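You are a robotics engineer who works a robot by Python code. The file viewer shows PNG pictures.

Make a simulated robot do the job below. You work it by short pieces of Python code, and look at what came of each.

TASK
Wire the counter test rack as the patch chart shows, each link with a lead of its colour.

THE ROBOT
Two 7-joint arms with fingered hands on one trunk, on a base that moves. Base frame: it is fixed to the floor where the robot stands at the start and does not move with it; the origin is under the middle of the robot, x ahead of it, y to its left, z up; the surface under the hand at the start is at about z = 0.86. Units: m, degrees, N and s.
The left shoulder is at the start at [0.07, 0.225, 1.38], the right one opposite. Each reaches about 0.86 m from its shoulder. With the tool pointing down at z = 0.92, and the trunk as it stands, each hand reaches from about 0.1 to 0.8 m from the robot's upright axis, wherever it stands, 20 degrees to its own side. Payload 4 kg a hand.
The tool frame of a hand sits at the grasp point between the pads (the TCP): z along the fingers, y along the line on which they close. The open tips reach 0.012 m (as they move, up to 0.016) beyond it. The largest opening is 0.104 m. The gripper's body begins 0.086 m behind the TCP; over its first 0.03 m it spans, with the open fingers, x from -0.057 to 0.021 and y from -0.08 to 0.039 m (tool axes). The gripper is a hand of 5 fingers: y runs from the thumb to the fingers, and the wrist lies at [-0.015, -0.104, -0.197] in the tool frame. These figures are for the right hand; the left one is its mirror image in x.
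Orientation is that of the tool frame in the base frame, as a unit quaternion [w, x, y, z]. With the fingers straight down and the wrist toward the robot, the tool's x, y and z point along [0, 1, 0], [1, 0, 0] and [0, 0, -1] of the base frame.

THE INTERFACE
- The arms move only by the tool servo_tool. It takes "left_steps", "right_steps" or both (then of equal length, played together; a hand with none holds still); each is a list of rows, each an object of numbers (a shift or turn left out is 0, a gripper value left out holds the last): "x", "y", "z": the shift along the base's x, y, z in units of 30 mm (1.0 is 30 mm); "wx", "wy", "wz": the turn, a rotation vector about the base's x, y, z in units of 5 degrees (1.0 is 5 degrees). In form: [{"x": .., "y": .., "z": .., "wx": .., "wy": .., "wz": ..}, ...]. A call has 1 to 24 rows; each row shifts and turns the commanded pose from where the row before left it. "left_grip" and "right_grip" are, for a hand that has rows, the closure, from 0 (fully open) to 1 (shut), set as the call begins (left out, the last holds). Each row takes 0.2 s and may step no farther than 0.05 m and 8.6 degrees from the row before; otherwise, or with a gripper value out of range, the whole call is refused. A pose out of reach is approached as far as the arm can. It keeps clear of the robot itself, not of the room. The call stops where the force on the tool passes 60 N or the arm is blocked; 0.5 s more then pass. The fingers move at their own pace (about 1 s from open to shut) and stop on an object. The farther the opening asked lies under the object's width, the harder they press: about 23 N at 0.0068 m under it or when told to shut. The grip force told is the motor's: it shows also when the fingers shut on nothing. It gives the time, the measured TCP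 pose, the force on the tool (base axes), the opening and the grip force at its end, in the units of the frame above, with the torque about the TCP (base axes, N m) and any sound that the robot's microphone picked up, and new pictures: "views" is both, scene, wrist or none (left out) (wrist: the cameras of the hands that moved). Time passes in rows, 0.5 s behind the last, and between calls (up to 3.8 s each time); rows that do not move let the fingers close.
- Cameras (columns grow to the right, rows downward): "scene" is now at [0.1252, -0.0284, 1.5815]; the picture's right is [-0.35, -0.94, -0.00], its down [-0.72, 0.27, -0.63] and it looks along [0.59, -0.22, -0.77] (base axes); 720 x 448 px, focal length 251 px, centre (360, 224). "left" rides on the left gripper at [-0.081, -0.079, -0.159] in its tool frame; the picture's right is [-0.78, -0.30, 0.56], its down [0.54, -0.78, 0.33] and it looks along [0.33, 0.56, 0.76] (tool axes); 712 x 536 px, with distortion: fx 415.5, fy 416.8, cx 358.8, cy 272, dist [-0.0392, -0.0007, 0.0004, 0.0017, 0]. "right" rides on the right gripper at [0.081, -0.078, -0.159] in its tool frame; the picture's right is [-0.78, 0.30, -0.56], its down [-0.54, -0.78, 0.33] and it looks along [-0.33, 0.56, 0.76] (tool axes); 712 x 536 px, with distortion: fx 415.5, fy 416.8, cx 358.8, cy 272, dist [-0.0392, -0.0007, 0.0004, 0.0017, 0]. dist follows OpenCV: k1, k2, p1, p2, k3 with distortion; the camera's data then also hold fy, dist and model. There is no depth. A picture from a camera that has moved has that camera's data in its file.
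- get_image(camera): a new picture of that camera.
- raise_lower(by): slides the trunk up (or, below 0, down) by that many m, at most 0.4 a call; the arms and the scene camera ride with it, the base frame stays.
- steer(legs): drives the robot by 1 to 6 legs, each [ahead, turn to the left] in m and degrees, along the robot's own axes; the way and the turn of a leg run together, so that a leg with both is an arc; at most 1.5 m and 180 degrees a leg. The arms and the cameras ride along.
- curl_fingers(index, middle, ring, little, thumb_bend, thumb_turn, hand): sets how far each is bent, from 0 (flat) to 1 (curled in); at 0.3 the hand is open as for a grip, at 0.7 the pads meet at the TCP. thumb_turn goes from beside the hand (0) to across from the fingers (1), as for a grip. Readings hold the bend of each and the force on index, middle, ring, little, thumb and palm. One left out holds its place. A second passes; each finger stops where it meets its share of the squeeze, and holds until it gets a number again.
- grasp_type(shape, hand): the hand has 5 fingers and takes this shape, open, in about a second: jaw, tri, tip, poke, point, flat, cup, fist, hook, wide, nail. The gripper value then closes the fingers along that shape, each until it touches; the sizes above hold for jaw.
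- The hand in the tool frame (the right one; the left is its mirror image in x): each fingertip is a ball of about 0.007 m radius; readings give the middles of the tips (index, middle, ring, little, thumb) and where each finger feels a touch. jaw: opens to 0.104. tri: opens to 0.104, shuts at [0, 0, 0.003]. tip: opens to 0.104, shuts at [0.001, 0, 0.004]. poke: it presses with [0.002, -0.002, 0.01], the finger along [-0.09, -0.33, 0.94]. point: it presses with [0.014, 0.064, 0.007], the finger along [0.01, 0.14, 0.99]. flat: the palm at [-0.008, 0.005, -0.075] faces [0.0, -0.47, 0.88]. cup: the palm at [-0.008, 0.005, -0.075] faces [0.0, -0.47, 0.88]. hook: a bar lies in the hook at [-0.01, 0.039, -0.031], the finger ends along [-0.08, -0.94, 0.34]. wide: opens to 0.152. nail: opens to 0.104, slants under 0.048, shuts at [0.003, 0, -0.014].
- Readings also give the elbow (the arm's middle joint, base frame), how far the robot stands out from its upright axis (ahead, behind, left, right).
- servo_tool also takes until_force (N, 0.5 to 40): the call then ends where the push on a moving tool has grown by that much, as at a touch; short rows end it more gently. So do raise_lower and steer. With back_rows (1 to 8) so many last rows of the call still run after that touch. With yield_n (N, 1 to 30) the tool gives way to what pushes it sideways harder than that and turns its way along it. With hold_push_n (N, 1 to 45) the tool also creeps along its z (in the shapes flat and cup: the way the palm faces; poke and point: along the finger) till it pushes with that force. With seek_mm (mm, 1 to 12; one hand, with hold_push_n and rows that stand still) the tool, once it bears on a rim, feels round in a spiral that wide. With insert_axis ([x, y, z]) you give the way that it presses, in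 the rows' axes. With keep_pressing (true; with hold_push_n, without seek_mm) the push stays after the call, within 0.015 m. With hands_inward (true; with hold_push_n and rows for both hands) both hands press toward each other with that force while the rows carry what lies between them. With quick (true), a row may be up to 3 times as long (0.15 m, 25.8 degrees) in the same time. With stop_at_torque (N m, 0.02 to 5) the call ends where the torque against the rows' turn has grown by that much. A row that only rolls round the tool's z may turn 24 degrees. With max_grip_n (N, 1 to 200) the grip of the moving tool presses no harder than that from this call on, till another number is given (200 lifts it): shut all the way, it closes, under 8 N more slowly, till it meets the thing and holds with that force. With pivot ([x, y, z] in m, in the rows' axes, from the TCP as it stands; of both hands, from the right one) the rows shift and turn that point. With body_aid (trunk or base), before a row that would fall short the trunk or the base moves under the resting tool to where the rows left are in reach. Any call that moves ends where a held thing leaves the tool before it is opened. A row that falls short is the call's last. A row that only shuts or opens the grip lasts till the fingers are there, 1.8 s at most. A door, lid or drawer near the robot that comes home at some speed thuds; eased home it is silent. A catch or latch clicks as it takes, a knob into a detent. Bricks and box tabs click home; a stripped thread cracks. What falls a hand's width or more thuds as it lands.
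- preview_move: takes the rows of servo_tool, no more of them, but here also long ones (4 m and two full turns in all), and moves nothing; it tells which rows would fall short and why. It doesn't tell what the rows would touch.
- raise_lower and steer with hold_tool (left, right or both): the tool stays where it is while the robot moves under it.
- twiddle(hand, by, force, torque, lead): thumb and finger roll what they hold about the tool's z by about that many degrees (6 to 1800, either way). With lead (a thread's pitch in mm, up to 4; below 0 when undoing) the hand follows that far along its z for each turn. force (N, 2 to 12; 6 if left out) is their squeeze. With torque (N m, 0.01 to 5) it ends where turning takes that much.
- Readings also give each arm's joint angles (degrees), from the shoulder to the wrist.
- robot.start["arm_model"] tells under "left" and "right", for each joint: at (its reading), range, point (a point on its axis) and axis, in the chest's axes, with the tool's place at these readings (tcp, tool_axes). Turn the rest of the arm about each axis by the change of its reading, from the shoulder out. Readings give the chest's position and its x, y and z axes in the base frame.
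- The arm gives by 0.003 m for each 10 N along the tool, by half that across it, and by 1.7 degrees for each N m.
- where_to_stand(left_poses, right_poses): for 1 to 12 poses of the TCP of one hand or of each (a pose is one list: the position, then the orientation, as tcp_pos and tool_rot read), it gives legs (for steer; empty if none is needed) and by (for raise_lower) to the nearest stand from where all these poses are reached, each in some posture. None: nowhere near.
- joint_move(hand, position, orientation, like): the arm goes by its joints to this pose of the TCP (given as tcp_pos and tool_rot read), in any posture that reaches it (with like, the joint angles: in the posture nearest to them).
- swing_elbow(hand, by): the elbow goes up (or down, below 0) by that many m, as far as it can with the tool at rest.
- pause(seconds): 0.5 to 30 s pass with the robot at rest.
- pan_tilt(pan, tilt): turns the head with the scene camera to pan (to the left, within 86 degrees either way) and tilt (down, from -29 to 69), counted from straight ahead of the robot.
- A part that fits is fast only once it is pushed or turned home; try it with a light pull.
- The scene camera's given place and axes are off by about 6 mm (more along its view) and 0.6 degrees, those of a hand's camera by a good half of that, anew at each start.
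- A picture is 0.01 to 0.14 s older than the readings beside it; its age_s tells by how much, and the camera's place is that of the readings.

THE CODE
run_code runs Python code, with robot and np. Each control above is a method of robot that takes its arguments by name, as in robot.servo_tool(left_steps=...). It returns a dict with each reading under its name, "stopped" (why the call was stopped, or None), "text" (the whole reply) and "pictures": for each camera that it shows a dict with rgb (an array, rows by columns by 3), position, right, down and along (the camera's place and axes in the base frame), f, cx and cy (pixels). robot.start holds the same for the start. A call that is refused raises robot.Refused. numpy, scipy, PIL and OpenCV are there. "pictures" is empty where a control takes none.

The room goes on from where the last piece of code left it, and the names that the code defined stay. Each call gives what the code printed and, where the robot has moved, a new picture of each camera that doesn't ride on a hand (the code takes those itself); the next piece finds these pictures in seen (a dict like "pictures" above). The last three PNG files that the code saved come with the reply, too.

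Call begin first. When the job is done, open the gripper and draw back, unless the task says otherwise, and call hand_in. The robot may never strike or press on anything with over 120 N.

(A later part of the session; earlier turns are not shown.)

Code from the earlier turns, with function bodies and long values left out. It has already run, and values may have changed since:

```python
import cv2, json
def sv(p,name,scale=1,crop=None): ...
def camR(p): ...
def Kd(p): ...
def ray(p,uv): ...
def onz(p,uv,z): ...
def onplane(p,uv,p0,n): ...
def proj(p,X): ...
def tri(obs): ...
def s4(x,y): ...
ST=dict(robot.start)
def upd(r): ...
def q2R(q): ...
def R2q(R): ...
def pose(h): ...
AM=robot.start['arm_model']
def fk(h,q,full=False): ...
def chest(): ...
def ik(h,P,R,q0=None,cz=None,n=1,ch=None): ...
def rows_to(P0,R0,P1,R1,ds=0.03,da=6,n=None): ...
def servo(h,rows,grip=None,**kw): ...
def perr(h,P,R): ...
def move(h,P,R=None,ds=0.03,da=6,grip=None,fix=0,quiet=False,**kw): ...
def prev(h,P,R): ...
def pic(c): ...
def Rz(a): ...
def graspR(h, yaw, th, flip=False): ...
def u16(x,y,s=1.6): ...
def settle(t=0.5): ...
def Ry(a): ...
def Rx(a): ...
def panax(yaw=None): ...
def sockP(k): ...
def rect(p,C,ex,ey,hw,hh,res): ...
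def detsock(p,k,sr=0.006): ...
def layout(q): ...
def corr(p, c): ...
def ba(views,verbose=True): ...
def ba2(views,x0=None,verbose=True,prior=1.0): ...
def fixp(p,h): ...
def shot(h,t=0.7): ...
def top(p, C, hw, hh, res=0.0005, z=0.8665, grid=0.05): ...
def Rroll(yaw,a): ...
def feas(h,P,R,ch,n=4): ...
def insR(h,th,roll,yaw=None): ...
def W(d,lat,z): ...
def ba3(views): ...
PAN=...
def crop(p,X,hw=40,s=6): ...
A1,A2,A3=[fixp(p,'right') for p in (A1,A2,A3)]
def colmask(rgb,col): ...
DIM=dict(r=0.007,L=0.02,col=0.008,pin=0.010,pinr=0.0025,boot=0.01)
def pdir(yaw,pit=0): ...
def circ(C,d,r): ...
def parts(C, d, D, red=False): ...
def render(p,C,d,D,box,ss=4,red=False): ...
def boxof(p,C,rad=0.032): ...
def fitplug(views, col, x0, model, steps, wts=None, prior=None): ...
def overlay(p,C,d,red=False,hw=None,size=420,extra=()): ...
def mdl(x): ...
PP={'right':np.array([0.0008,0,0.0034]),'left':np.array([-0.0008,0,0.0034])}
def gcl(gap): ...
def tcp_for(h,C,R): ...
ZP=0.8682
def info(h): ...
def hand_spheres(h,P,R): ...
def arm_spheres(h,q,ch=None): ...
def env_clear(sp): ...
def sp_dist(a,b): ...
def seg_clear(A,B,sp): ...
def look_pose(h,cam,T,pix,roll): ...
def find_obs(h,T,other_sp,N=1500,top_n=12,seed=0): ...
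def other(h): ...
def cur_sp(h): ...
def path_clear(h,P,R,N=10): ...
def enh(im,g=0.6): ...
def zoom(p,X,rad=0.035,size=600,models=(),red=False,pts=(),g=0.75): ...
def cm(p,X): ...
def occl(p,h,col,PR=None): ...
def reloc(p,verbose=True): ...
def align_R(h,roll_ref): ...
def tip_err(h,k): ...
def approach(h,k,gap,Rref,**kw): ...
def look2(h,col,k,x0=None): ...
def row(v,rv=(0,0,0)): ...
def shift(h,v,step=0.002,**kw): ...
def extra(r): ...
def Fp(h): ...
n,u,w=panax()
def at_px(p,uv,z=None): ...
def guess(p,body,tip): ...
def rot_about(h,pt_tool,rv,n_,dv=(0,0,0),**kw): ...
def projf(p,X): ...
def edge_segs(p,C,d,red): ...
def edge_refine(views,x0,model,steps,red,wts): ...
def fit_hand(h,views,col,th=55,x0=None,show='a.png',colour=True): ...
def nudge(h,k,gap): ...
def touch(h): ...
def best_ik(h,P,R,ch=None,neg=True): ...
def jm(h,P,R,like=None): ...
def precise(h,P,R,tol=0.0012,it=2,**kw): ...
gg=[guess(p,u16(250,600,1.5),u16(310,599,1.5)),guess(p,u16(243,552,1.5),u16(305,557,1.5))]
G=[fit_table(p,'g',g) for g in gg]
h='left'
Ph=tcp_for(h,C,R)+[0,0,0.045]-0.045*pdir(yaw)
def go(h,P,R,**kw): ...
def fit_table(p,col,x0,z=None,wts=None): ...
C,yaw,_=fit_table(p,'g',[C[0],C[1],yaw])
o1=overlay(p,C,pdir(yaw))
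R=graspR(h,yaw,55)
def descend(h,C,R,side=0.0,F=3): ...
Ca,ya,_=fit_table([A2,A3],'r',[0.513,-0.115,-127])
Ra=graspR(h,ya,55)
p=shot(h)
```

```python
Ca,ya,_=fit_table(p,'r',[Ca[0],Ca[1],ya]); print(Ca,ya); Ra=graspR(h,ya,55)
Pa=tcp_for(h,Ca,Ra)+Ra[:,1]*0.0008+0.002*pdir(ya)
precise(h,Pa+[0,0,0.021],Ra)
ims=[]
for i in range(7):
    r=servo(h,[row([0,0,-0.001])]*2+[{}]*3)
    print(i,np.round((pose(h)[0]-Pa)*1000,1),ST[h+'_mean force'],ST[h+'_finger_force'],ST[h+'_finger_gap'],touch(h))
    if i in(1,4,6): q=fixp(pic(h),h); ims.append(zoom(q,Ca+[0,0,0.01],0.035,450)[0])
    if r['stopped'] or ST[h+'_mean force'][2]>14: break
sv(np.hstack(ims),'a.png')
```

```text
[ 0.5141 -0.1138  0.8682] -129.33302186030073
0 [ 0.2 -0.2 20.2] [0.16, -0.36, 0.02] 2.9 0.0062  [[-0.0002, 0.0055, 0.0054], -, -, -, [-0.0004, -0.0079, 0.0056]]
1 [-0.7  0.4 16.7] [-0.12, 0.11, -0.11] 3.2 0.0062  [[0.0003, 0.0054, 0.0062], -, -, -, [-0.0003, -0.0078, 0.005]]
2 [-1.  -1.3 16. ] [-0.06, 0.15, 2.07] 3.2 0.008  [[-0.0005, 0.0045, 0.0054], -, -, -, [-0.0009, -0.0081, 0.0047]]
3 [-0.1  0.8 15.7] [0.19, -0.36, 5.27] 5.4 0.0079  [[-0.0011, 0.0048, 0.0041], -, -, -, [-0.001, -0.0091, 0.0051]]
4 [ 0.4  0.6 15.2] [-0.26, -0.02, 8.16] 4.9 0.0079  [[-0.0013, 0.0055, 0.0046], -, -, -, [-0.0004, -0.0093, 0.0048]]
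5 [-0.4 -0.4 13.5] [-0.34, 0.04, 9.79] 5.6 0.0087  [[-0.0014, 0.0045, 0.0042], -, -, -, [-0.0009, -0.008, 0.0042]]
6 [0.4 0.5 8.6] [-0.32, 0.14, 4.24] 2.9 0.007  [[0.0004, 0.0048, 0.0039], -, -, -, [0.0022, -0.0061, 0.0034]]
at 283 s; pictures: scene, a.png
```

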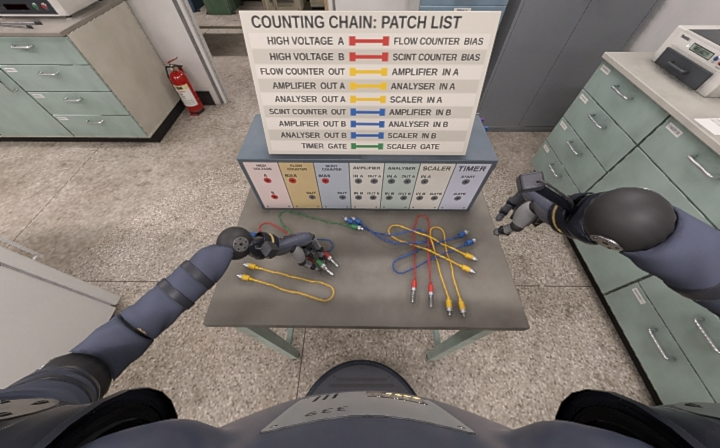

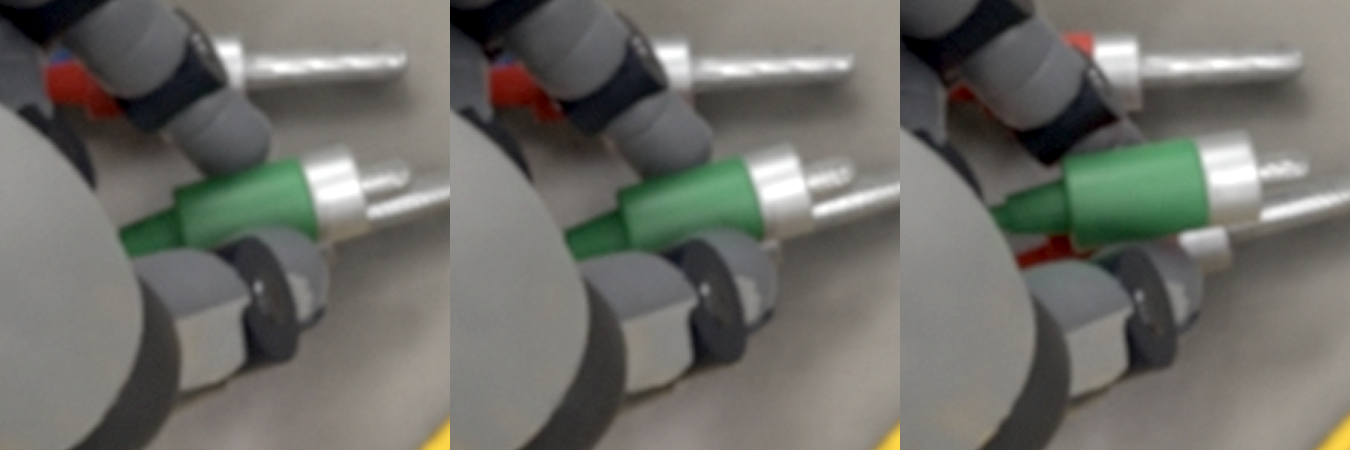

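```python
servo(h,[{}]*3,grip=gcl(0.0145),max_grip_n=5); settle(); info(h)
q=fixp(pic(h),h); ims=[zoom(q,Ca+[0,0,0.01],0.035,450)[0]]
dz=0.0113-(pose(h)[0]-Pa)[2]; shift(h,[0,0,dz+0.0006],0.002); settle(); print((pose(h)[0]-Pa)*1000)
servo(h,[{}]*4,grip=1.0,max_grip_n=8); settle(); info(h)
q=fixp(pic(h),h); ims.append(zoom(q,Ca+[0,0,0.01],0.035,450)[0])
shift(h,[0,0,0.02],0.005); settle(); info(h)
q=fixp(pic(h),h); P_,R_=pose(h); ims.append(overlay(q,P_+R_@PP[h],pdir(ya),size=450))
sv(np.hstack(ims),'a.png')
```

```text
left P [ 0.5157 -0.1138  0.8786] gap 0.0122 grip 0.1 F [-0.34, -0.19, 0.06] T [0.02, 0.01, 0.0] ff [0.1, 0.1, 0.0, 0.1, 0.1, 0.1] tips [-0.0012, 0.0111, 0.003] [0.0008, -0.0143, 0.003] []
[-1.0116 -1.0475 10.8737]
left P [ 0.514  -0.115   0.8815] gap 0.0047 grip 8.0 F [-0.26, -0.09, -0.04] T [0.0, 0.02, 0.0] ff [0.8, 0.0, 0.0, 0.0, 0.1, 0.1] tips [-0.0019, 0.0036, 0.0027] [-0.0001, -0.0064, 0.0022] ['left_touch: [[-0.0002, 0.01, -0.0167], -, -, -, -]']
left P [ 0.5161 -0.1146  0.9019] gap 0.003 grip 8.1 F [0.19, -0.01, -0.29] T [-0.01, -0.03, 0.01] ff [0.9, 0.0, 0.1, 0.0, 0.0, 0.0] tips [-0.0019, 0.0036, 0.0027] [-0.0001, -0.0064, 0.0022] ['left_touch: [[-0.0009, 0.0102, -0.0161], -, -, -, -]']
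at 290 s; pictures: scene, a.png
```

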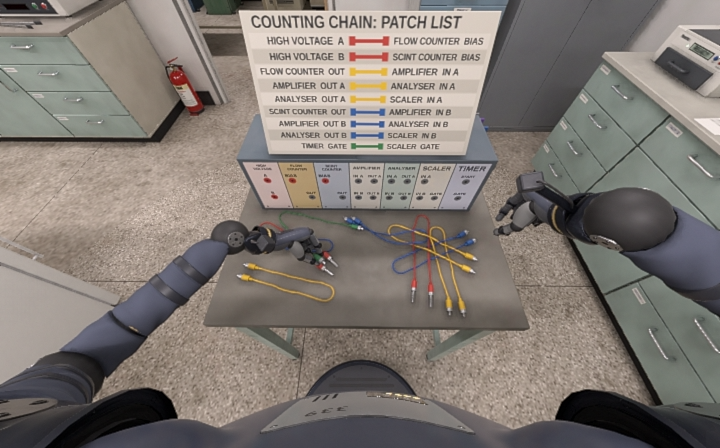

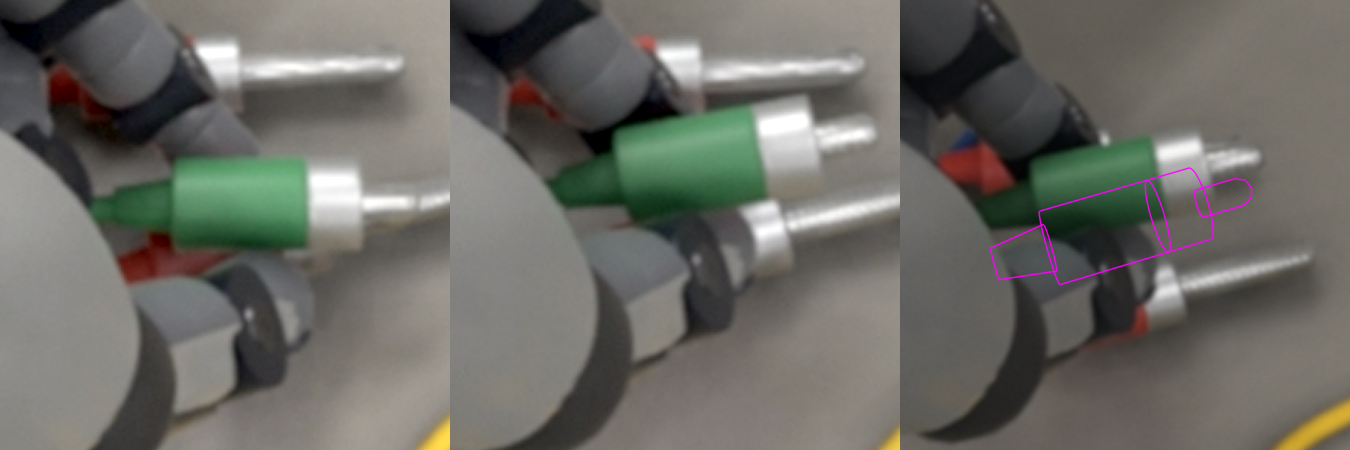

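```python
Rv=graspR('left',-100,60); Pv=W(0.17,-0.2,0.95)
go('left',Pv,Rv,ds=0.015)
def find_view(h,T,dirs,N=1500,top_n=8,seed=0,dr=(0.26,0.36),spread=10,osp=None):
    rs=np.random.RandomState(seed); c=[]; osp=osp or cur_sp(other(h))
    for i in range(N):
        dist=rs.uniform(*dr); dd=dirs+rs.randn(3)*np.radians(spread)/1.5; dd/=np.linalg.norm(dd); cam=T+dist*dd
        px=rs.uniform(470,620); pix=(px if h=='left' else 717-px,rs.uniform(150,400)); roll=rs.uniform(-120,120)
        P,R=look_pose(h,cam,T,pix,roll); sp=hand_spheres(h,P,R)
        if env_clear(sp)<0.04 or sp_dist(sp,osp)<0.04: continue
        c.append((dist/0.1+np.degrees(np.arccos(dd@dirs))/6+abs(roll)/100,P,R,dist,np.degrees(np.arccos(dd@dirs)),roll))
    c.sort(key=lambda t:t[0]); out=[]
    for t in c[:80]:
        e,q=ik(h,t[1],t[2],q0=[30,60,-40,110,30,-40,60])[0]
        rg=np.array(AM[h]['range']); mg=min((q-rg[:,0]).min(),(rg[:,1]-q).min())
        if e<0.1 and mg>6:
            sp=arm_spheres(h,q)
            if env_clear(sp)>0.04 and sp_dist(sp,osp)>0.04: out.append(t+(q,))
        if len(out)>=top_n: break
    return out
P_,R_=pose('left'); cand=find_view('right',P_+R_@[0,0,-0.015],-R_[:,0])
for t in cand: print(np.round(t[0],2),t[1],np.round(t[3:6],2),np.round(t[6]),path_clear('right',t[1],t[2]),prev('right',t[1],t[2])[:30])
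```

```text
left at [ 0.5434 -0.1106  0.9499] err 1.9mm 0.3deg F [-0.2, 0.1, -0.6] q [6.4, 38.8, -26.7, 121.6, 35.6, -58.7, 48.0]
3.23 [ 0.5933 -0.1715  1.0423] [  0.26   2.63 -17.06] [ 49.  27. -61.  85. 126. -46. -89.] (np.float64(0.053), np.float64(0.06)) every row is in reach
right fi
3.26 [ 0.5974 -0.1911  1.0572] [  0.29   1.63 -10.26] [ 47.  27. -55.  85. 120. -50. -79.] (np.float64(0.046), np.float64(0.085)) every row is in reach
right fi
3.34 [ 0.6232 -0.2406  1.0543] [  0.31   0.04 -21.21] [ 54.  35. -62.  94. 104. -44. -77.] (np.float64(0.045), np.float64(0.131)) every row is in reach
right fi
3.35 [ 0.6293 -0.2071  1.059 ] [  0.28   2.16 -17.54] [ 50.  30. -58.  92. 102. -42. -76.] (np.float64(0.043), np.float64(0.107)) every row is in reach
right fi
3.4 [ 0.5545 -0.158   1.0458] [  0.27   3.03 -17.09] [ 49.  23. -59.  82. 125. -59. -81.] (np.float64(0.043), np.float64(0.045)) every row is in reach
right fi
3.41 [ 0.589  -0.1879  1.0513] [  0.28   2.93 -10.46] [ 42.  25. -50.  83. 125. -54. -85.] (np.float64(0.043), np.float64(0.078)) every row is in reach
right fi
3.44 [ 0.6074 -0.1861  1.042 ] [  0.27   3.5  -19.84] [ 41.  25. -48.  88. 109. -50. -86.] (np.float64(0.05), np.float64(0.075)) every row is in reach
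right fi
3.45 [ 0.5678 -0.1499  1.0674] [  0.26   3.39 -23.89] [ 41.  19. -46.  85. 115. -61. -86.] (np.float64(0.053), np.float64(0.048)) every row is in reach
right fi
at 292 s; pictures: scene
```

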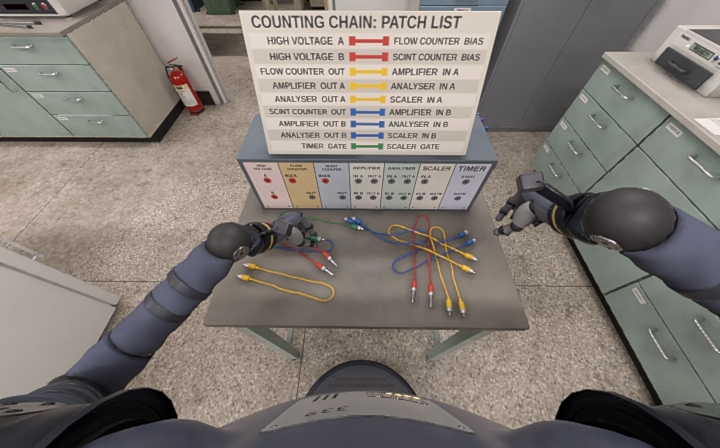

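```python
t=cand[1]; go('right',t[1],t[2],ds=0.025); VIEW=(t[1],t[2],Pv,Rv)
def profile(q,h,x0=0.0):
    P_,R_=pose(h); res=0.0001
    im=enh(rect(q,P_+R_@[x0,0,-0.015],R_[:,1],R_[:,2],0.04,0.035,res),0.7).copy()
    for z in range(-40,21,10):
        cv2.putText(im,str(z),(2,int((z+50)*10)+4),0,0.45,(255,255,0),1)
        for y in range(-30,31,10): cv2.drawMarker(im,(int((y+40)*10),int((z+50)*10)),(255,255,0),cv2.MARKER_CROSS,5,1)
    for f in (0,4):
        c=ST[h+'_fingertips'][f]; cv2.circle(im,(int((c[1]+0.04)/res),int((c[2]+0.05)/res)),70,(0,255,0),1)
    return im
q=shot('right'); info('left'); sv(np.hstack([profile(q,'left'),cv2.resize(q['rgb'],(930,701))]),'a.png')
```

```text
right at [ 0.5998 -0.1901  1.056 ] err 2.9mm 0.4deg F [0.6, 0.8, 0.3] q [44.6, 25.3, -50.2, 85.1, 116.1, -53.5, -77.3]
left P [ 0.5432 -0.1107  0.9499] gap 0.003 grip 7.2 F [0.14, 0.08, -0.28] T [-0.01, -0.02, 0.01] ff [1.0, 0.0, 0.0, 0.0, 0.1, 0.0] tips [-0.0019, 0.0036, 0.0027] [-0.0001, -0.0064, 0.0022] ['left_touch: [[-0.0005, 0.0092, -0.016], -, -, -, -]']
at 297 s; pictures: scene, a.png
```

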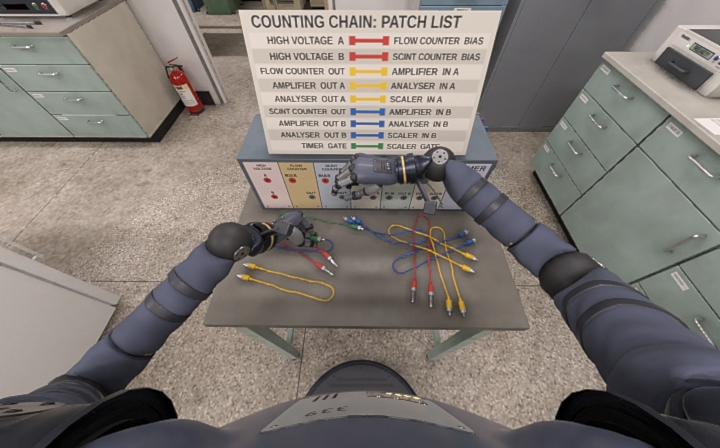

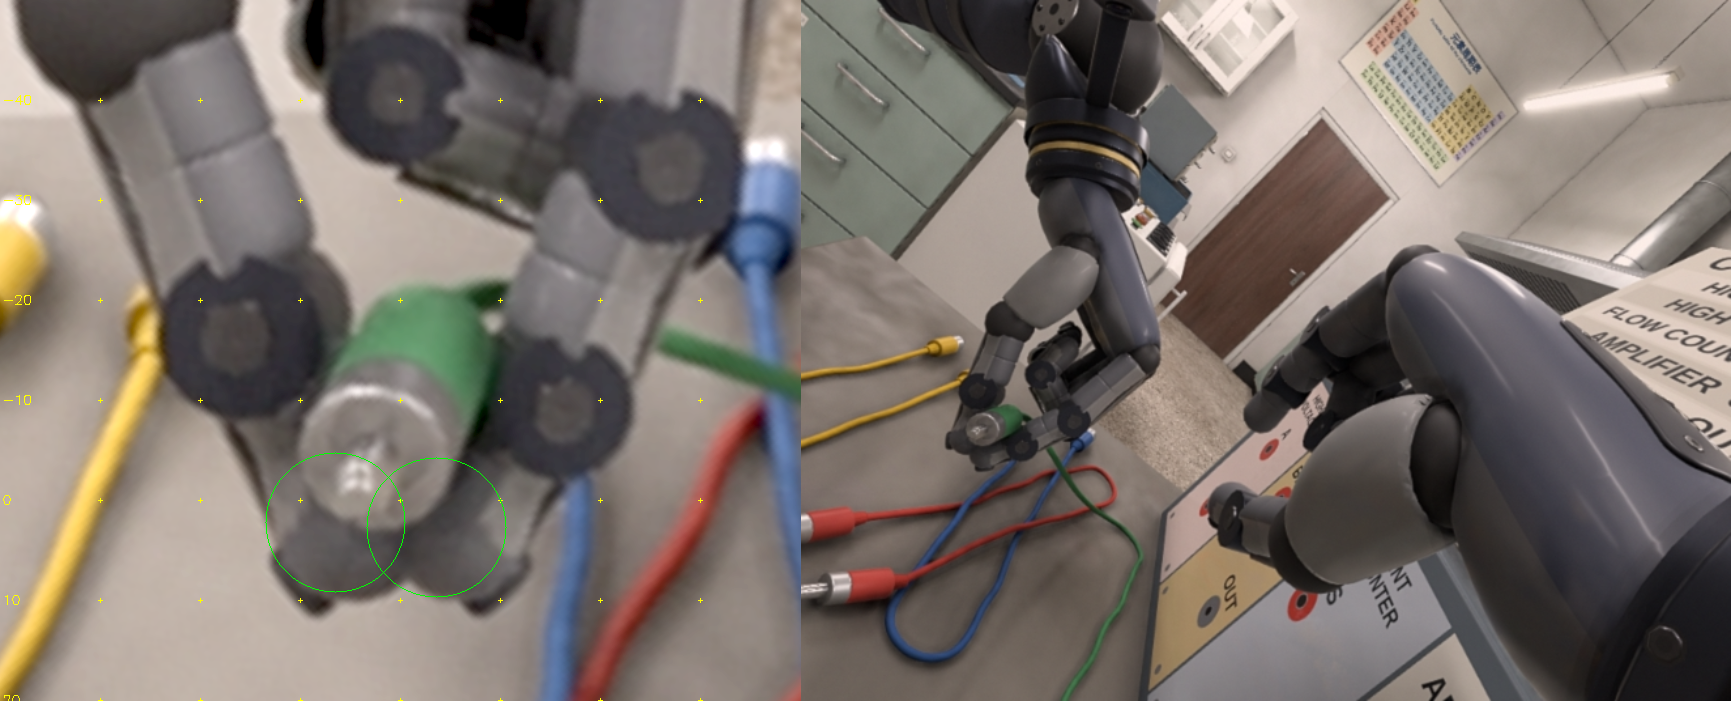

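```python
go('right',W(0.2,0.15,1.08),graspR('right',90,75))
h='left'
R=graspR(h,PAN['yaw']+10,65)
go(h,W(0.19,-0.12,0.93),R,ds=0.015,da=4)
move(h,W(0.19,-0.12,0.885),R); r=shift(h,[0,0,-0.015],0.002,until_force=3)
servo(h,[{}]*5,grip=gcl(0.024),max_grip_n=200)
shift(h,np.array([0,0,0.05]),0.01); move(h,pose(h)[0]-0.04*pdir(PAN['yaw'])+[0,0,0.02])
p=shot(h); sv(p,'a.png')
```

```text
right at [ 0.4633 -0.4543  1.0812] err 4.0mm 0.6deg F [-0.1, -0.5, -0.7] q [38.5, 80.0, -45.5, 138.0, 58.2, -57.1, 58.6]
Traceback (most recent call last):
  File "code51", line 4, in <module>
    go(h,W(0.19,-0.12,0.93),R,ds=0.015,da=4)
    ~~^^^^^^^^^^^^^^^^^^^^^^^^^^^^^^^^^^^^^^
  File "code45", line 3, in go
    if 'every row is in reach' not in t: raise RuntimeError('NOT IN REACH '+t.split('\n')[0])
                                         ^^^^^^^^^^^^^^^^^^^^^^^^^^^^^^^^^^^^^^^^^^^^^^^^^^^^
RuntimeError: NOT IN REACH left hand would fall short: row 8 (row 8: the arm would meet the robot's body; short by 0.012 m and 15.0 degrees; the last pose is in reach with the trunk moved by -0.05 m; with body_aid the robot looks for a place from which the rows are in reach)
at 300 s; pictures: scene
```

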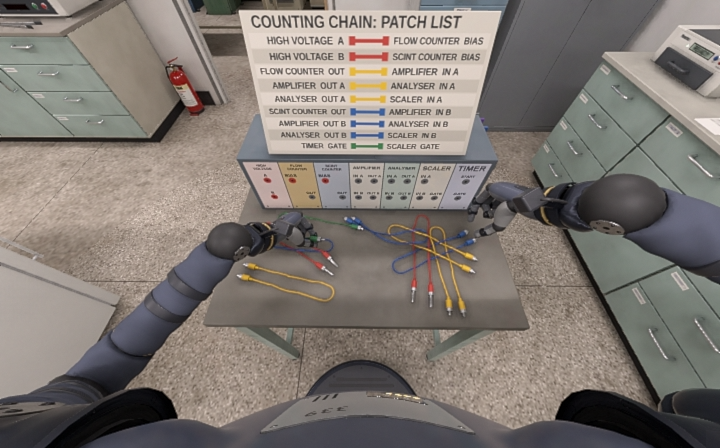

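```python
def chest_at(dh,cz):
    c=np.array([ST['robot x, y, heading'][0],ST['robot x, y, heading'][1],cz]); return c,Rz(PAN['yaw']+dh)
def feas2(h,P,R,ch):
    rg=np.array(AM[h]['range']); e,q=ik(h,np.array(P),R,q0=[30,20,-35,90,0,-90,135],ch=ch)[0]
    if e>0.1: return None
    return q
for k in ['AnOB','ScIB','ScG','TG']:
    for dh in (-20,-35,-50):
        s=''
        for roll in (15,35):
            q=feas2('left',sockP(k)-0.02*n,insR('left',52,roll),chest_at(dh,1.31)); s+=' | '+(str(np.round(q)) if q is not None else 'no')
        print(k,dh,s)
```

```text
AnOB -20  | [  36.   -3.  -43.   72.  -19. -107.  160.] | [ 28.   1. -35.  86. -12. -97. 163.]
AnOB -35  | [  25.    8.  -28.   89.  -24. -112.  156.] | [  17.   12.  -21.  100.  -12. -101.  163.]
AnOB -50  | [  11.   10.   -5.  103.  -32. -112.  148.] | [   3.   18.   -3.  112.  -10. -103.  163.]
ScIB -20  | [  41.  -10.  -45.   60.  -18. -104.  164.] | [ 32.  -4. -37.  77. -13. -95. 166.]
ScIB -35  | [  32.    5.  -34.   79.  -20. -112.  162.] | [  21.    4.  -20.   93.  -18. -100.  162.]
ScIB -50  | [  17.    7.   -9.   95.  -34. -112.  151.] | [  10.   15.   -8.  106.  -13. -104.  165.]
ScG -20  | [ 47. -17. -45.  45. -17. -99. 168.] | [ 37. -10. -38.  66. -14. -92. 169.]
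ScG -35  | [  36.   -2.  -32.   69.  -24. -109.  162.] | [  28.    3.  -27.   84.  -14. -100.  169.]
ScG -50  | [  23.    5.  -12.   86.  -33. -112.  155.] | [  17.   14.  -13.   99.  -13. -104.  169.]
TG -20  | no | no
TG -35  | [  47.  -12.  -32.   45.  -23. -102.  169.] | [ 35.  -8. -24.  68. -22. -94. 169.]
TG -50  | [  34.    1.  -18.   69.  -30. -110.  162.] | [  25.    5.  -14.   86.  -19. -101.  169.]
at 300 s; pictures: none, as the robot has not moved
```

```python
R=graspR(h,-105,65)
go(h,W(0.20,-0.115,0.93),R,ds=0.015,da=4)
move(h,W(0.20,-0.115,0.885),R); r=shift(h,[0,0,-0.016],0.002,until_force=3)
servo(h,[{}]*5,grip=gcl(0.024),max_grip_n=200)
shift(h,np.array([0,0,0.05]),0.01); move(h,pose(h)[0]-0.05*pdir(-105)+[0,0,0.03])
p=shot(h); sv(p,'a.png',1.4); PL_=p
```

```text
left at [ 0.5029 -0.1941  0.93  ] err 1.6mm 0.4deg F [-0.1, -0.2, 0.1] q [8.5, 26.5, -38.1, 121.9, 19.3, -66.7, 49.8]
left at [ 0.5031 -0.1938  0.8849] err 1.3mm 0.4deg F [0.4, 0.1, -0.9] q [5.7, 26.5, -39.2, 115.7, 17.9, -58.5, 47.7]
STOP: stopped in row 8 (left hand): the force on the tool changed by as much as was asked; the commanded pose now lies on the row's line, as far along as the tool got
left at [ 0.5149 -0.1441  0.9519] err 1.6mm 0.2deg F [1.3, 0.0, 0.5] q [8.1, 34.7, -31.7, 125.3, 29.4, -65.7, 47.0]
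at 311 s; pictures: scene, a.png
```

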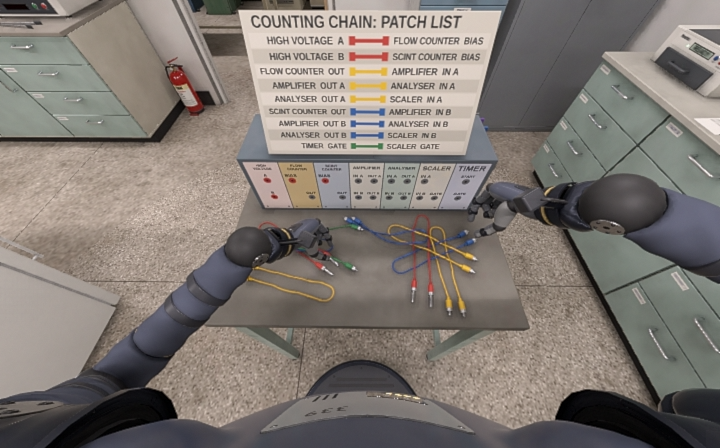

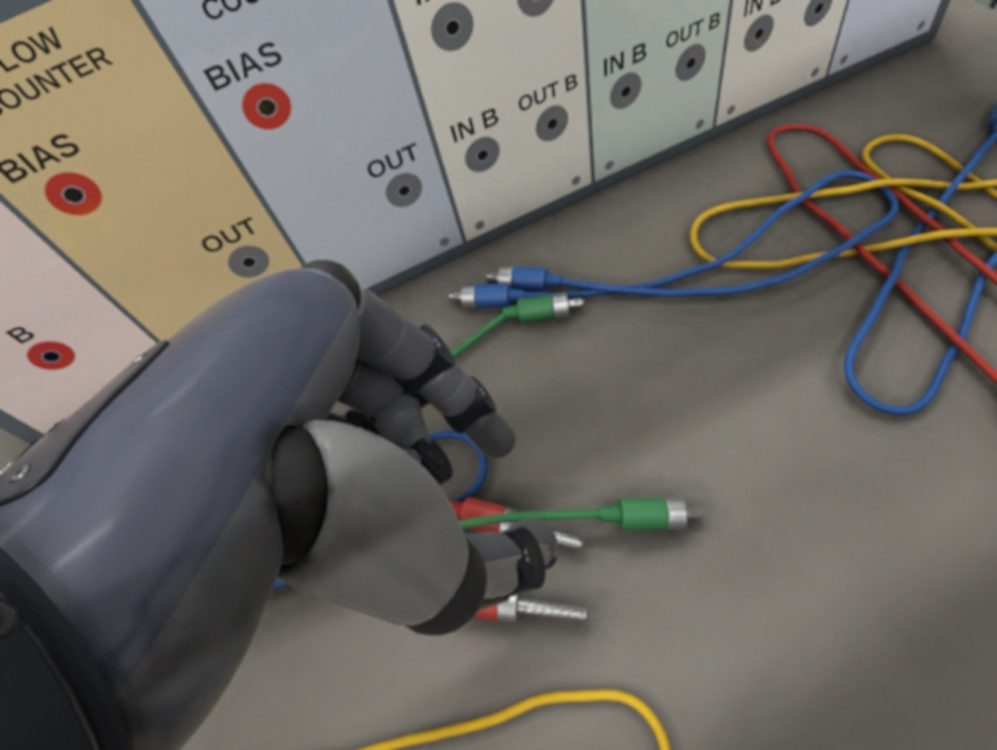

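```python
ZP=0.8676
Cg,yg,_=fit_table(PL_,'g',guess(PL_,u16(645,514,1.4),u16(703,516,1.4))); print(Cg,yg)
def hover_fit(h,col,C,yaw,th,flip=False,back=0.045,up=0.045,gap=0.02):
    R=graspR(h,yaw,th,flip)
    go(h,tcp_for(h,C,R)+[0,0,up]-back*pdir(yaw),R,grip=gcl(gap),max_grip_n=200); p=shot(h)
    C,yaw,_=fit_table(p,col,[C[0],C[1],yaw]); print('plug',C,yaw)
    return C,yaw,p
def lightgrab(h,N=3.0):
    shift(h,[0,0,-0.001]); servo(h,[{}]*5,grip=1.0,max_grip_n=N); settle(); info(h)
C,yaw,p=hover_fit(h,'r',np.array([0.5141,-0.1138,ZP]),-133,55)
sv(np.hstack([p['rgb'],overlay(p,C,pdir(yaw),red=True,size=536)]),'a.png')
```

```text
[ 0.5027 -0.1947  0.8676] -125.91832636229464
left at [ 0.5479 -0.0775  0.9153] err 2.0mm 0.5deg F [0.3, 0.0, -0.4] q [18.2, 44.5, -32.2, 96.9, 86.7, -57.5, -8.8]
plug [ 0.5144 -0.1132  0.8676] -130.06698890026075
at 317 s; pictures: scene, a.png
```

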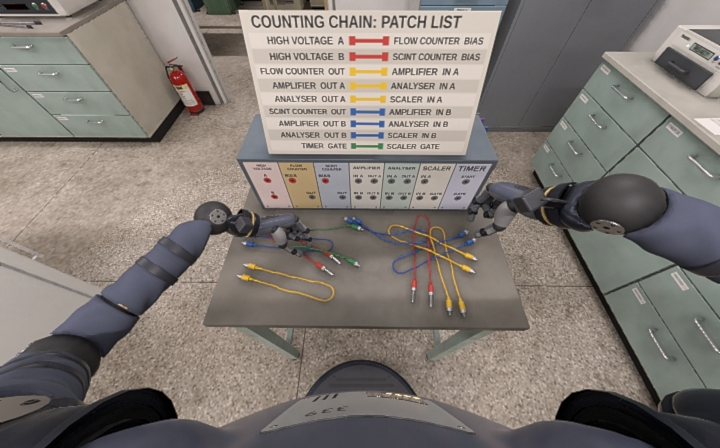

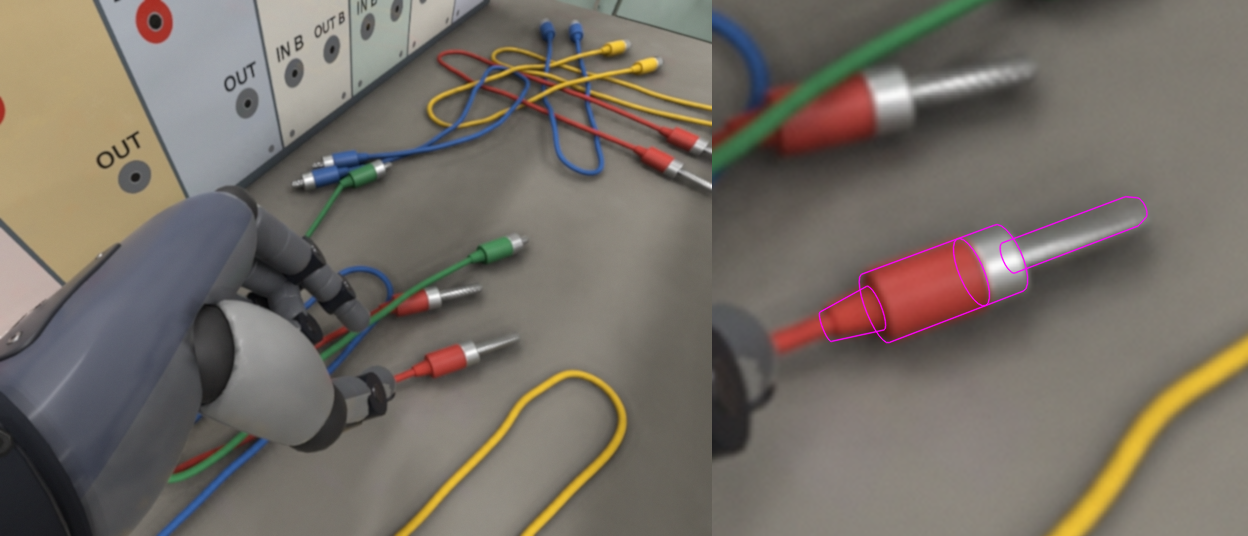

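```python
R=graspR(h,yaw,55)
descend(h,C,R); lightgrab(h,3.0)
shift(h,[0,0,0.03],0.008); settle(); info(h)
Ra=graspR(h,yg,55); Pa=tcp_for(h,Cg,Ra)+Ra[:,1]*0.0008+0.002*pdir(yg)
go(h,Pa+[0,0,0.035],Ra,ds=0.015); precise(h,Pa+[0,0,0.021],Ra); info(h)
P_,R_=pose('left'); cand=find_view('right',P_,-R_[:,0],spread=20)
for t in cand: print(np.round(t[0],2),t[1],np.round(t[3:6],2),np.round(t[6]),path_clear('right',t[1],t[2]),prev('right',t[1],t[2])[:21])
```

```text
STOP: stopped in row 9 (left hand): the force on the tool changed by as much as was asked; the commanded pose now lies on the row's line, as far along as the tool got
down: off [-0.  -0.2 -3. ] dz 2.5 [0.35, -0.07, 2.34]  [-, -, -, -, [0.0055, -0.0199, 0.0125]]
left P [ 0.5154 -0.1103  0.8725] gap 0.014 grip 2.8 F [-0.15, 0.33, 2.69] T [0.0, 0.02, 0.0] ff [2.2, 0.0, 0.1, 0.0, 3.0, 0.1] tips [-0.0005, 0.0097, 0.0031] [-0.0007, -0.0144, 0.002] ['left_touch: [[-0.0005, 0.0066, 0.006], -, -, -, [0.0011, -0.0102, 0.0061]]']
left P [ 0.5157 -0.1112  0.9015] gap 0.0126 grip 2.8 F [0.04, -0.01, -0.12] T [-0.01, 0.01, 0.01] ff [1.6, 0.0, 0.0, 0.1, 1.5, 0.0] tips [-0.0005, 0.0097, 0.0031] [0.0, -0.0137, 0.0029] ['left_touch: [[-0.0005, 0.006, 0.0046], -, -, -, [0.001, -0.0075, 0.0044]]']
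left at [ 0.5049 -0.1944  0.9046] err 1.3mm 0.3deg F [-0.4, 0.2, -0.1] q [15.5, 33.1, -39.8, 107.0, 57.7, -52.2, 19.2]
left P [ 0.504  -0.194   0.8906] gap 0.0118 grip 3.3 F [0.25, -0.38, 0.08] T [-0.03, -0.01, 0.02] ff [1.9, 0.0, 0.0, 0.0, 2.0, 0.0] tips [-0.0005, 0.0097, 0.0031] [0.0, -0.0133, 0.0031] ['left_touch: [[-0.0008, 0.0065, 0.0054], -, -, -, [0.0012, -0.0071, 0.004]]']
3.24 [ 0.4873 -0.3264  0.9201] [ 0.29  0.97 19.6 ] [ 30.  58. -67. 112.  75. -14.  -7.] (np.float64(0.041), np.float64(0.098)) every row is in reach
3.26 [ 0.5149 -0.2771  0.9537] [ 0.27  3.15 -2.33] [ 21.  44. -46. 107.  95. -34. -51.] (np.float64(0.074), np.float64(0.059)) every row is in reach
3.27 [ 0.5492 -0.3117  0.9667] [ 0.26  3.7  -3.56] [ 41.  56. -76. 111.   7.  -1.  36.] (np.float64(0.087), np.float64(0.092)) every row is in reach
3.36 [ 0.5199 -0.3167  1.0043] [0.31 1.34 6.17] [ 33.  61. -68. 115.  10.   6.  48.] (np.float64(0.124), np.float64(0.115)) every row is in reach
3.4 [ 0.4973 -0.2418  0.978 ] [  0.27   3.04 -17.09] [ 26.  42. -50. 106. 108. -39. -68.] (np.float64(0.098), np.float64(0.049)) every row is in reach
3.41 [ 0.5064 -0.2835  0.9346] [ 0.26  3.92 15.16] [ 29.  53. -70. 110.  17.   1.  48.] (np.float64(0.054), np.float64(0.061)) every row is in reach
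3.42 [ 0.519  -0.2877  0.9642] [0.27 3.95 5.35] [ 40.  56. -77. 114.  18.  -4.  42.] (np.float64(0.084), np.float64(0.072)) every row is in reach
3.45 [ 0.5099 -0.2387  0.9983] [  0.26   3.38 -23.89] [ 25.  45. -53. 113. 103. -25. -73.] (np.float64(0.118), np.float64(0.051)) every row is in reach
at 333 s; pictures: scene
```

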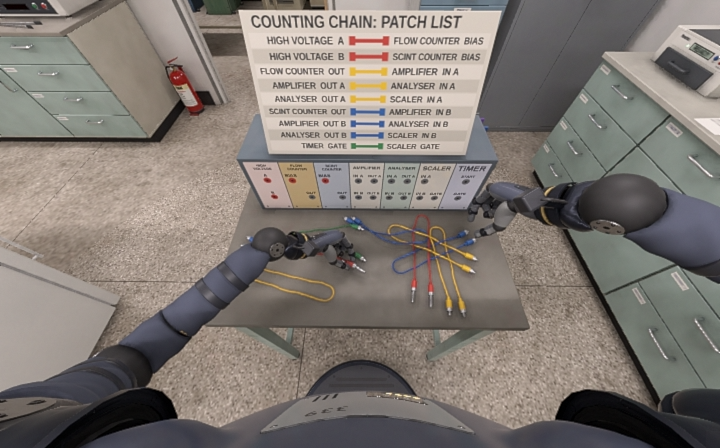

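```python
t=cand[1]; go('right',t[1],t[2],ds=0.025)
def prof2(q,h):
    return cv2.resize(profile(q,h)[250:701,150:650],(400,361))
q=shot('right'); a=shot('left'); fit_hand(h,[a,q],'r',show='b.png'); ims=[prof2(q,h)]
for i in range(12):
    r=servo(h,[row([0,0,-0.001])]+[{}]*3)
    z=(pose(h)[0]-Pa)[2]*1000
    print(i,np.round((pose(h)[0]-Pa)*1000,1),ST[h+'_mean force'],ST[h+'_finger_force'],ST[h+'_finger_gap'],touch(h))
    if r['stopped'] or ST[h+'_mean force'][2]>10 or z<13.6: break
q=shot('right'); a=shot('left'); fit_hand(h,[a,q],'r',show='c.png'); ims.append(prof2(q,h))
sv(np.hstack(ims),'a.png')
```

```text
right at [ 0.5151 -0.2774  0.9534] err 0.4mm 0.3deg F [-0.4, 0.1, 0.4] q [36.4, 50.4, -67.3, 106.6, 110.0, -21.2, -56.9]
held: C [0.6888 1.333  4.8455] below pinch 2.0 theta 56.2 side -2.8
0 [-0.9 -0.  18. ] [0.36, 0.4, 0.02] 3.2 0.0127  [[0.0006, 0.0064, 0.0045], -, -, -, [0.0012, -0.0064, 0.0036]]
1 [-0.7  0.1 17.8] [-0.1, 0.1, -0.06] 2.4 0.0127  [[-0.0001, 0.0056, 0.0046], -, -, -, [0.0003, -0.0074, 0.004]]
2 [ 0.7 -0.2 16.8] [-0.07, -0.01, -0.06] 2.9 0.0127  [[0.0, 0.0063, 0.0052], -, -, -, [0.0011, -0.0071, 0.0034]]
3 [-0.1  0.4 15.7] [0.29, 0.3, -0.31] 3.1 0.0127  [[-0.0002, 0.0065, 0.0048], -, -, -, [0.001, -0.007, 0.0037]]
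4 [-1.2  0.6 16. ] [0.17, -0.27, -0.13] 2.5 0.0127  [[0.0007, 0.0062, 0.005], -, -, -, [0.0007, -0.0069, 0.0034]]
5 [ 0.8 -0.8 13.5] [0.17, -0.1, -0.09] 3.1 0.0127  [[0.0003, 0.0055, 0.0051], -, -, -, [0.0016, -0.0065, 0.004]]
held: C [ 1.5861 -1.2682  4.5581] below pinch 2.4 theta 51.9 side -1.7
at 345 s; pictures: scene, b.png, c.png, a.png
```

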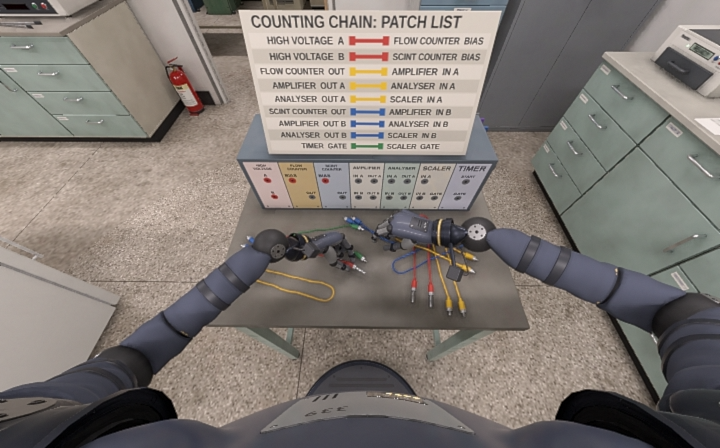

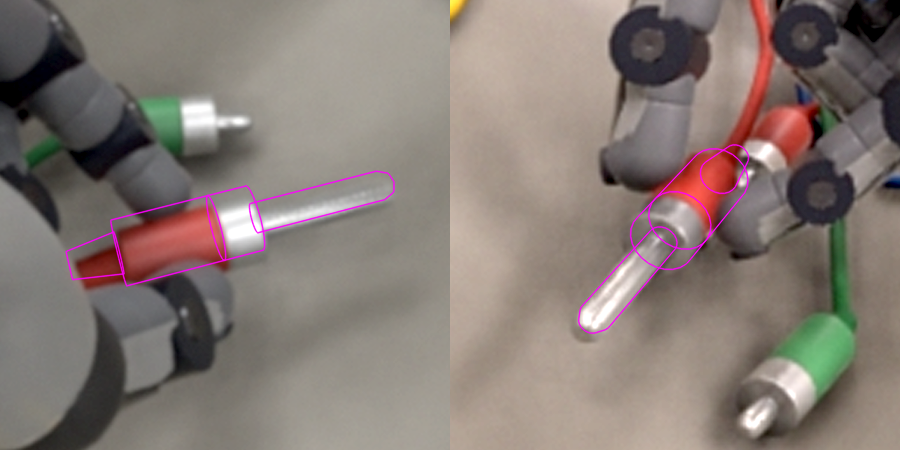

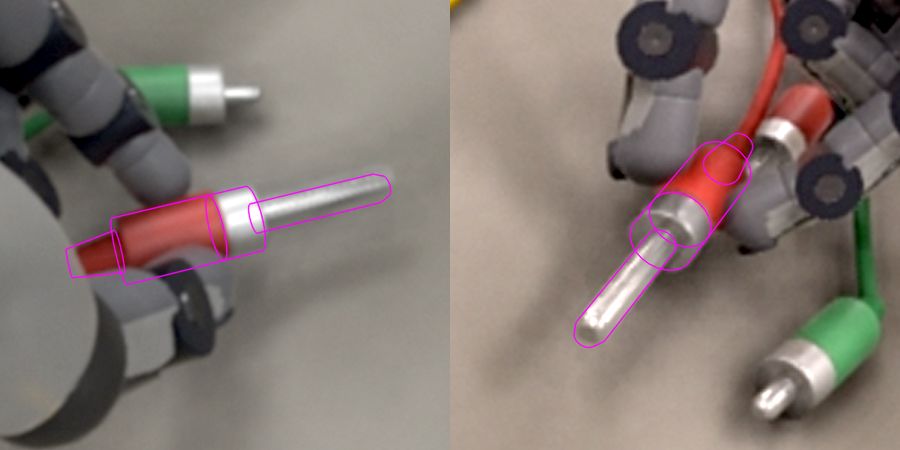

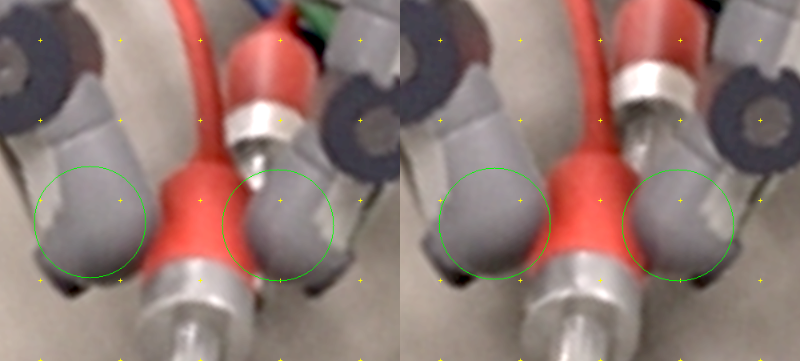

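```python
def fit_free(views,col,C0,yaw0,pit0=0,wts=None):
    model=lambda x:(x[:3],pdir(x[3],x[4]),DIM); st=[1e-3,1e-3,1e-3,3,3]
    x,c=fitplug(views,col,np.r_[C0,yaw0,pit0],model,st,wts=wts)
    x=edge_refine(views,x,model,st,col=='r',wts or [np.ones(q['rgb'].shape[:2],'f4') for q in views]); return x[:3],x[3],x[4]
def blob(p,col,near,rad=0.05,z=None):
    # thickest spot of that colour near a place on the table
    im=rect(p,np.array([near[0],near[1],ZP if z is None else z]),np.array([1.,0,0]),np.array([0,1.,0]),rad,rad,0.0005)
    m=(colmask(im,col)>0.5).astype(np.uint8); dt=cv2.distanceTransform(m,cv2.DIST_L2,5); iy,ix=np.unravel_index(np.argmax(cv2.GaussianBlur(dt,(0,0),5)),dt.shape)
    return np.array([near[0]-rad+ix*0.0005,near[1]-rad+iy*0.0005,ZP])
shift(h,[0,0,0.03],0.008); move(h,pose(h)[0]-0.02*pdir(yg),ds=0.01)
a=shot('left'); q=shot('right')
C0=blob(q,'g',Cg); print(C0)
Cg,yg,pg=fit_free([a,q],'g',C0,-140); print(Cg,yg,pg)
sv(np.hstack([overlay(a,Cg,pdir(yg,pg)),overlay(q,Cg,pdir(yg,pg))]),'a.png')
```

```text
left at [ 0.5155 -0.1804  0.9147] err 1.5mm 0.2deg F [-0.4, -0.4, -0.4] q [15.9, 35.3, -38.3, 107.2, 61.5, -51.9, 17.2]
[ 0.5342 -0.2232  0.8676]
[ 0.5302 -0.227   0.8686] -142.7265604048498 -1.506949554077804
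at 349 s; pictures: scene, a.png
```

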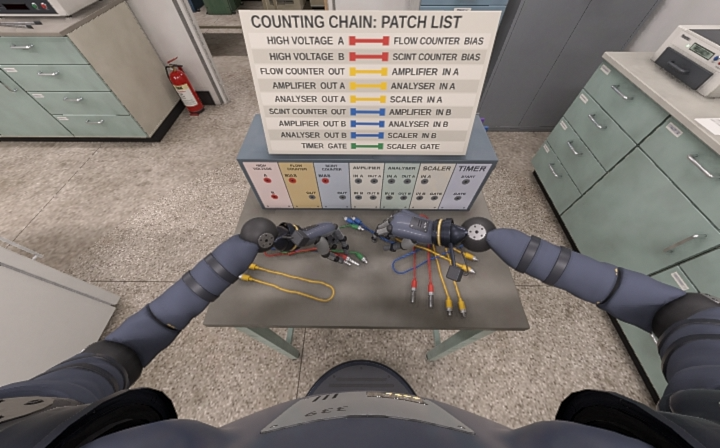

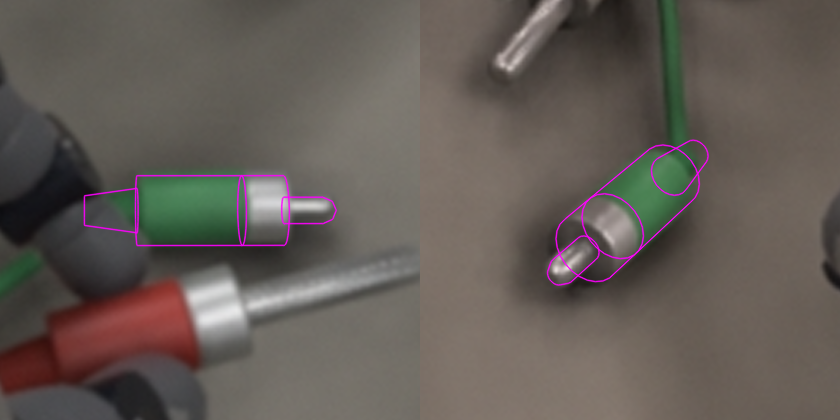

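```python
move('right',pose('right')[0]+[0.02,-0.05,0.0])
for it in range(3):
    Ra=graspR(h,yg,55); Pa=tcp_for(h,Cg,Ra)+Ra[:,1]*0.0005+0.002*pdir(yg)
    precise(h,Pa+[0,0,0.03 if it==0 else 0.022],Ra,ds=0.01)
    q=shot('right'); C0=blob(q,'g',Cg); C2,y2,_=fit_table(q,'g',[Cg[0],Cg[1],yg] if np.linalg.norm(C0-Cg)<0.012 else [C0[0],C0[1],yg],z=0.8682); print(C0,C2,y2)
    mv=np.linalg.norm((C2-Cg)[:2]); Cg,yg=C2,y2
    if mv<0.002 and it>0: break
sv(np.hstack([overlay(q,Cg,pdir(yg)),prof2(q,h)[:,:,:].copy() if False else overlay(shot('left'),Cg,pdir(yg))]),'a.png')
```

```text
right at [ 0.5343 -0.3266  0.9531] err 1.6mm 0.0deg F [0.0, 0.4, -0.3] q [33.1, 52.1, -58.9, 100.7, 120.9, -30.1, -68.6]
[ 0.5442 -0.2315  0.8676] [ 0.5403 -0.2375  0.8682] -121.59880354755222
STOP: stopped in row 1 (left hand): the held thing left the tool; the commanded pose is now the measured one
left at [ 0.5299 -0.2276  0.9   ] err 16.6mm 20.8deg F [-0.1, -0.3, 0.5] q [28.1, 25.8, -44.7, 90.4, 73.7, -59.6, -2.5]
[ 0.5443 -0.2315  0.8676] [ 0.5406 -0.2378  0.8682] -123.20477428759871
at 356 s; pictures: scene, a.png
```

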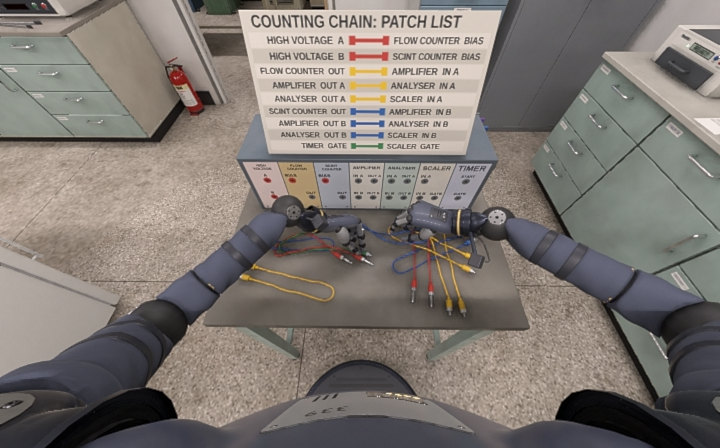

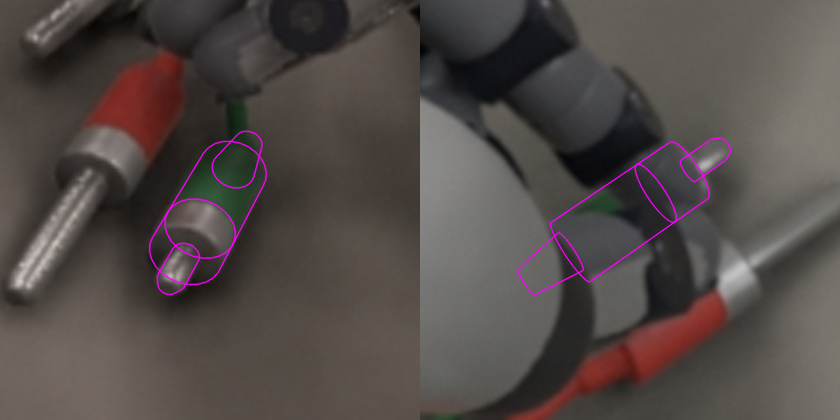

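```python
shift(h,[0,0,0.02],0.008,grip=gcl(0.02),max_grip_n=200); move(h,pose(h)[0]-0.05*pdir(-135),graspR(h,-130,55))
a=shot('left'); sv(a,'a.png',1.4)
```

```text
left at [ 0.5659 -0.1898  0.9217] err 2.4mm 0.2deg F [0.9, -0.1, -0.9] q [25.9, 30.7, -39.7, 95.0, 69.7, -56.1, 8.2]
at 359 s; pictures: scene, a.png
```

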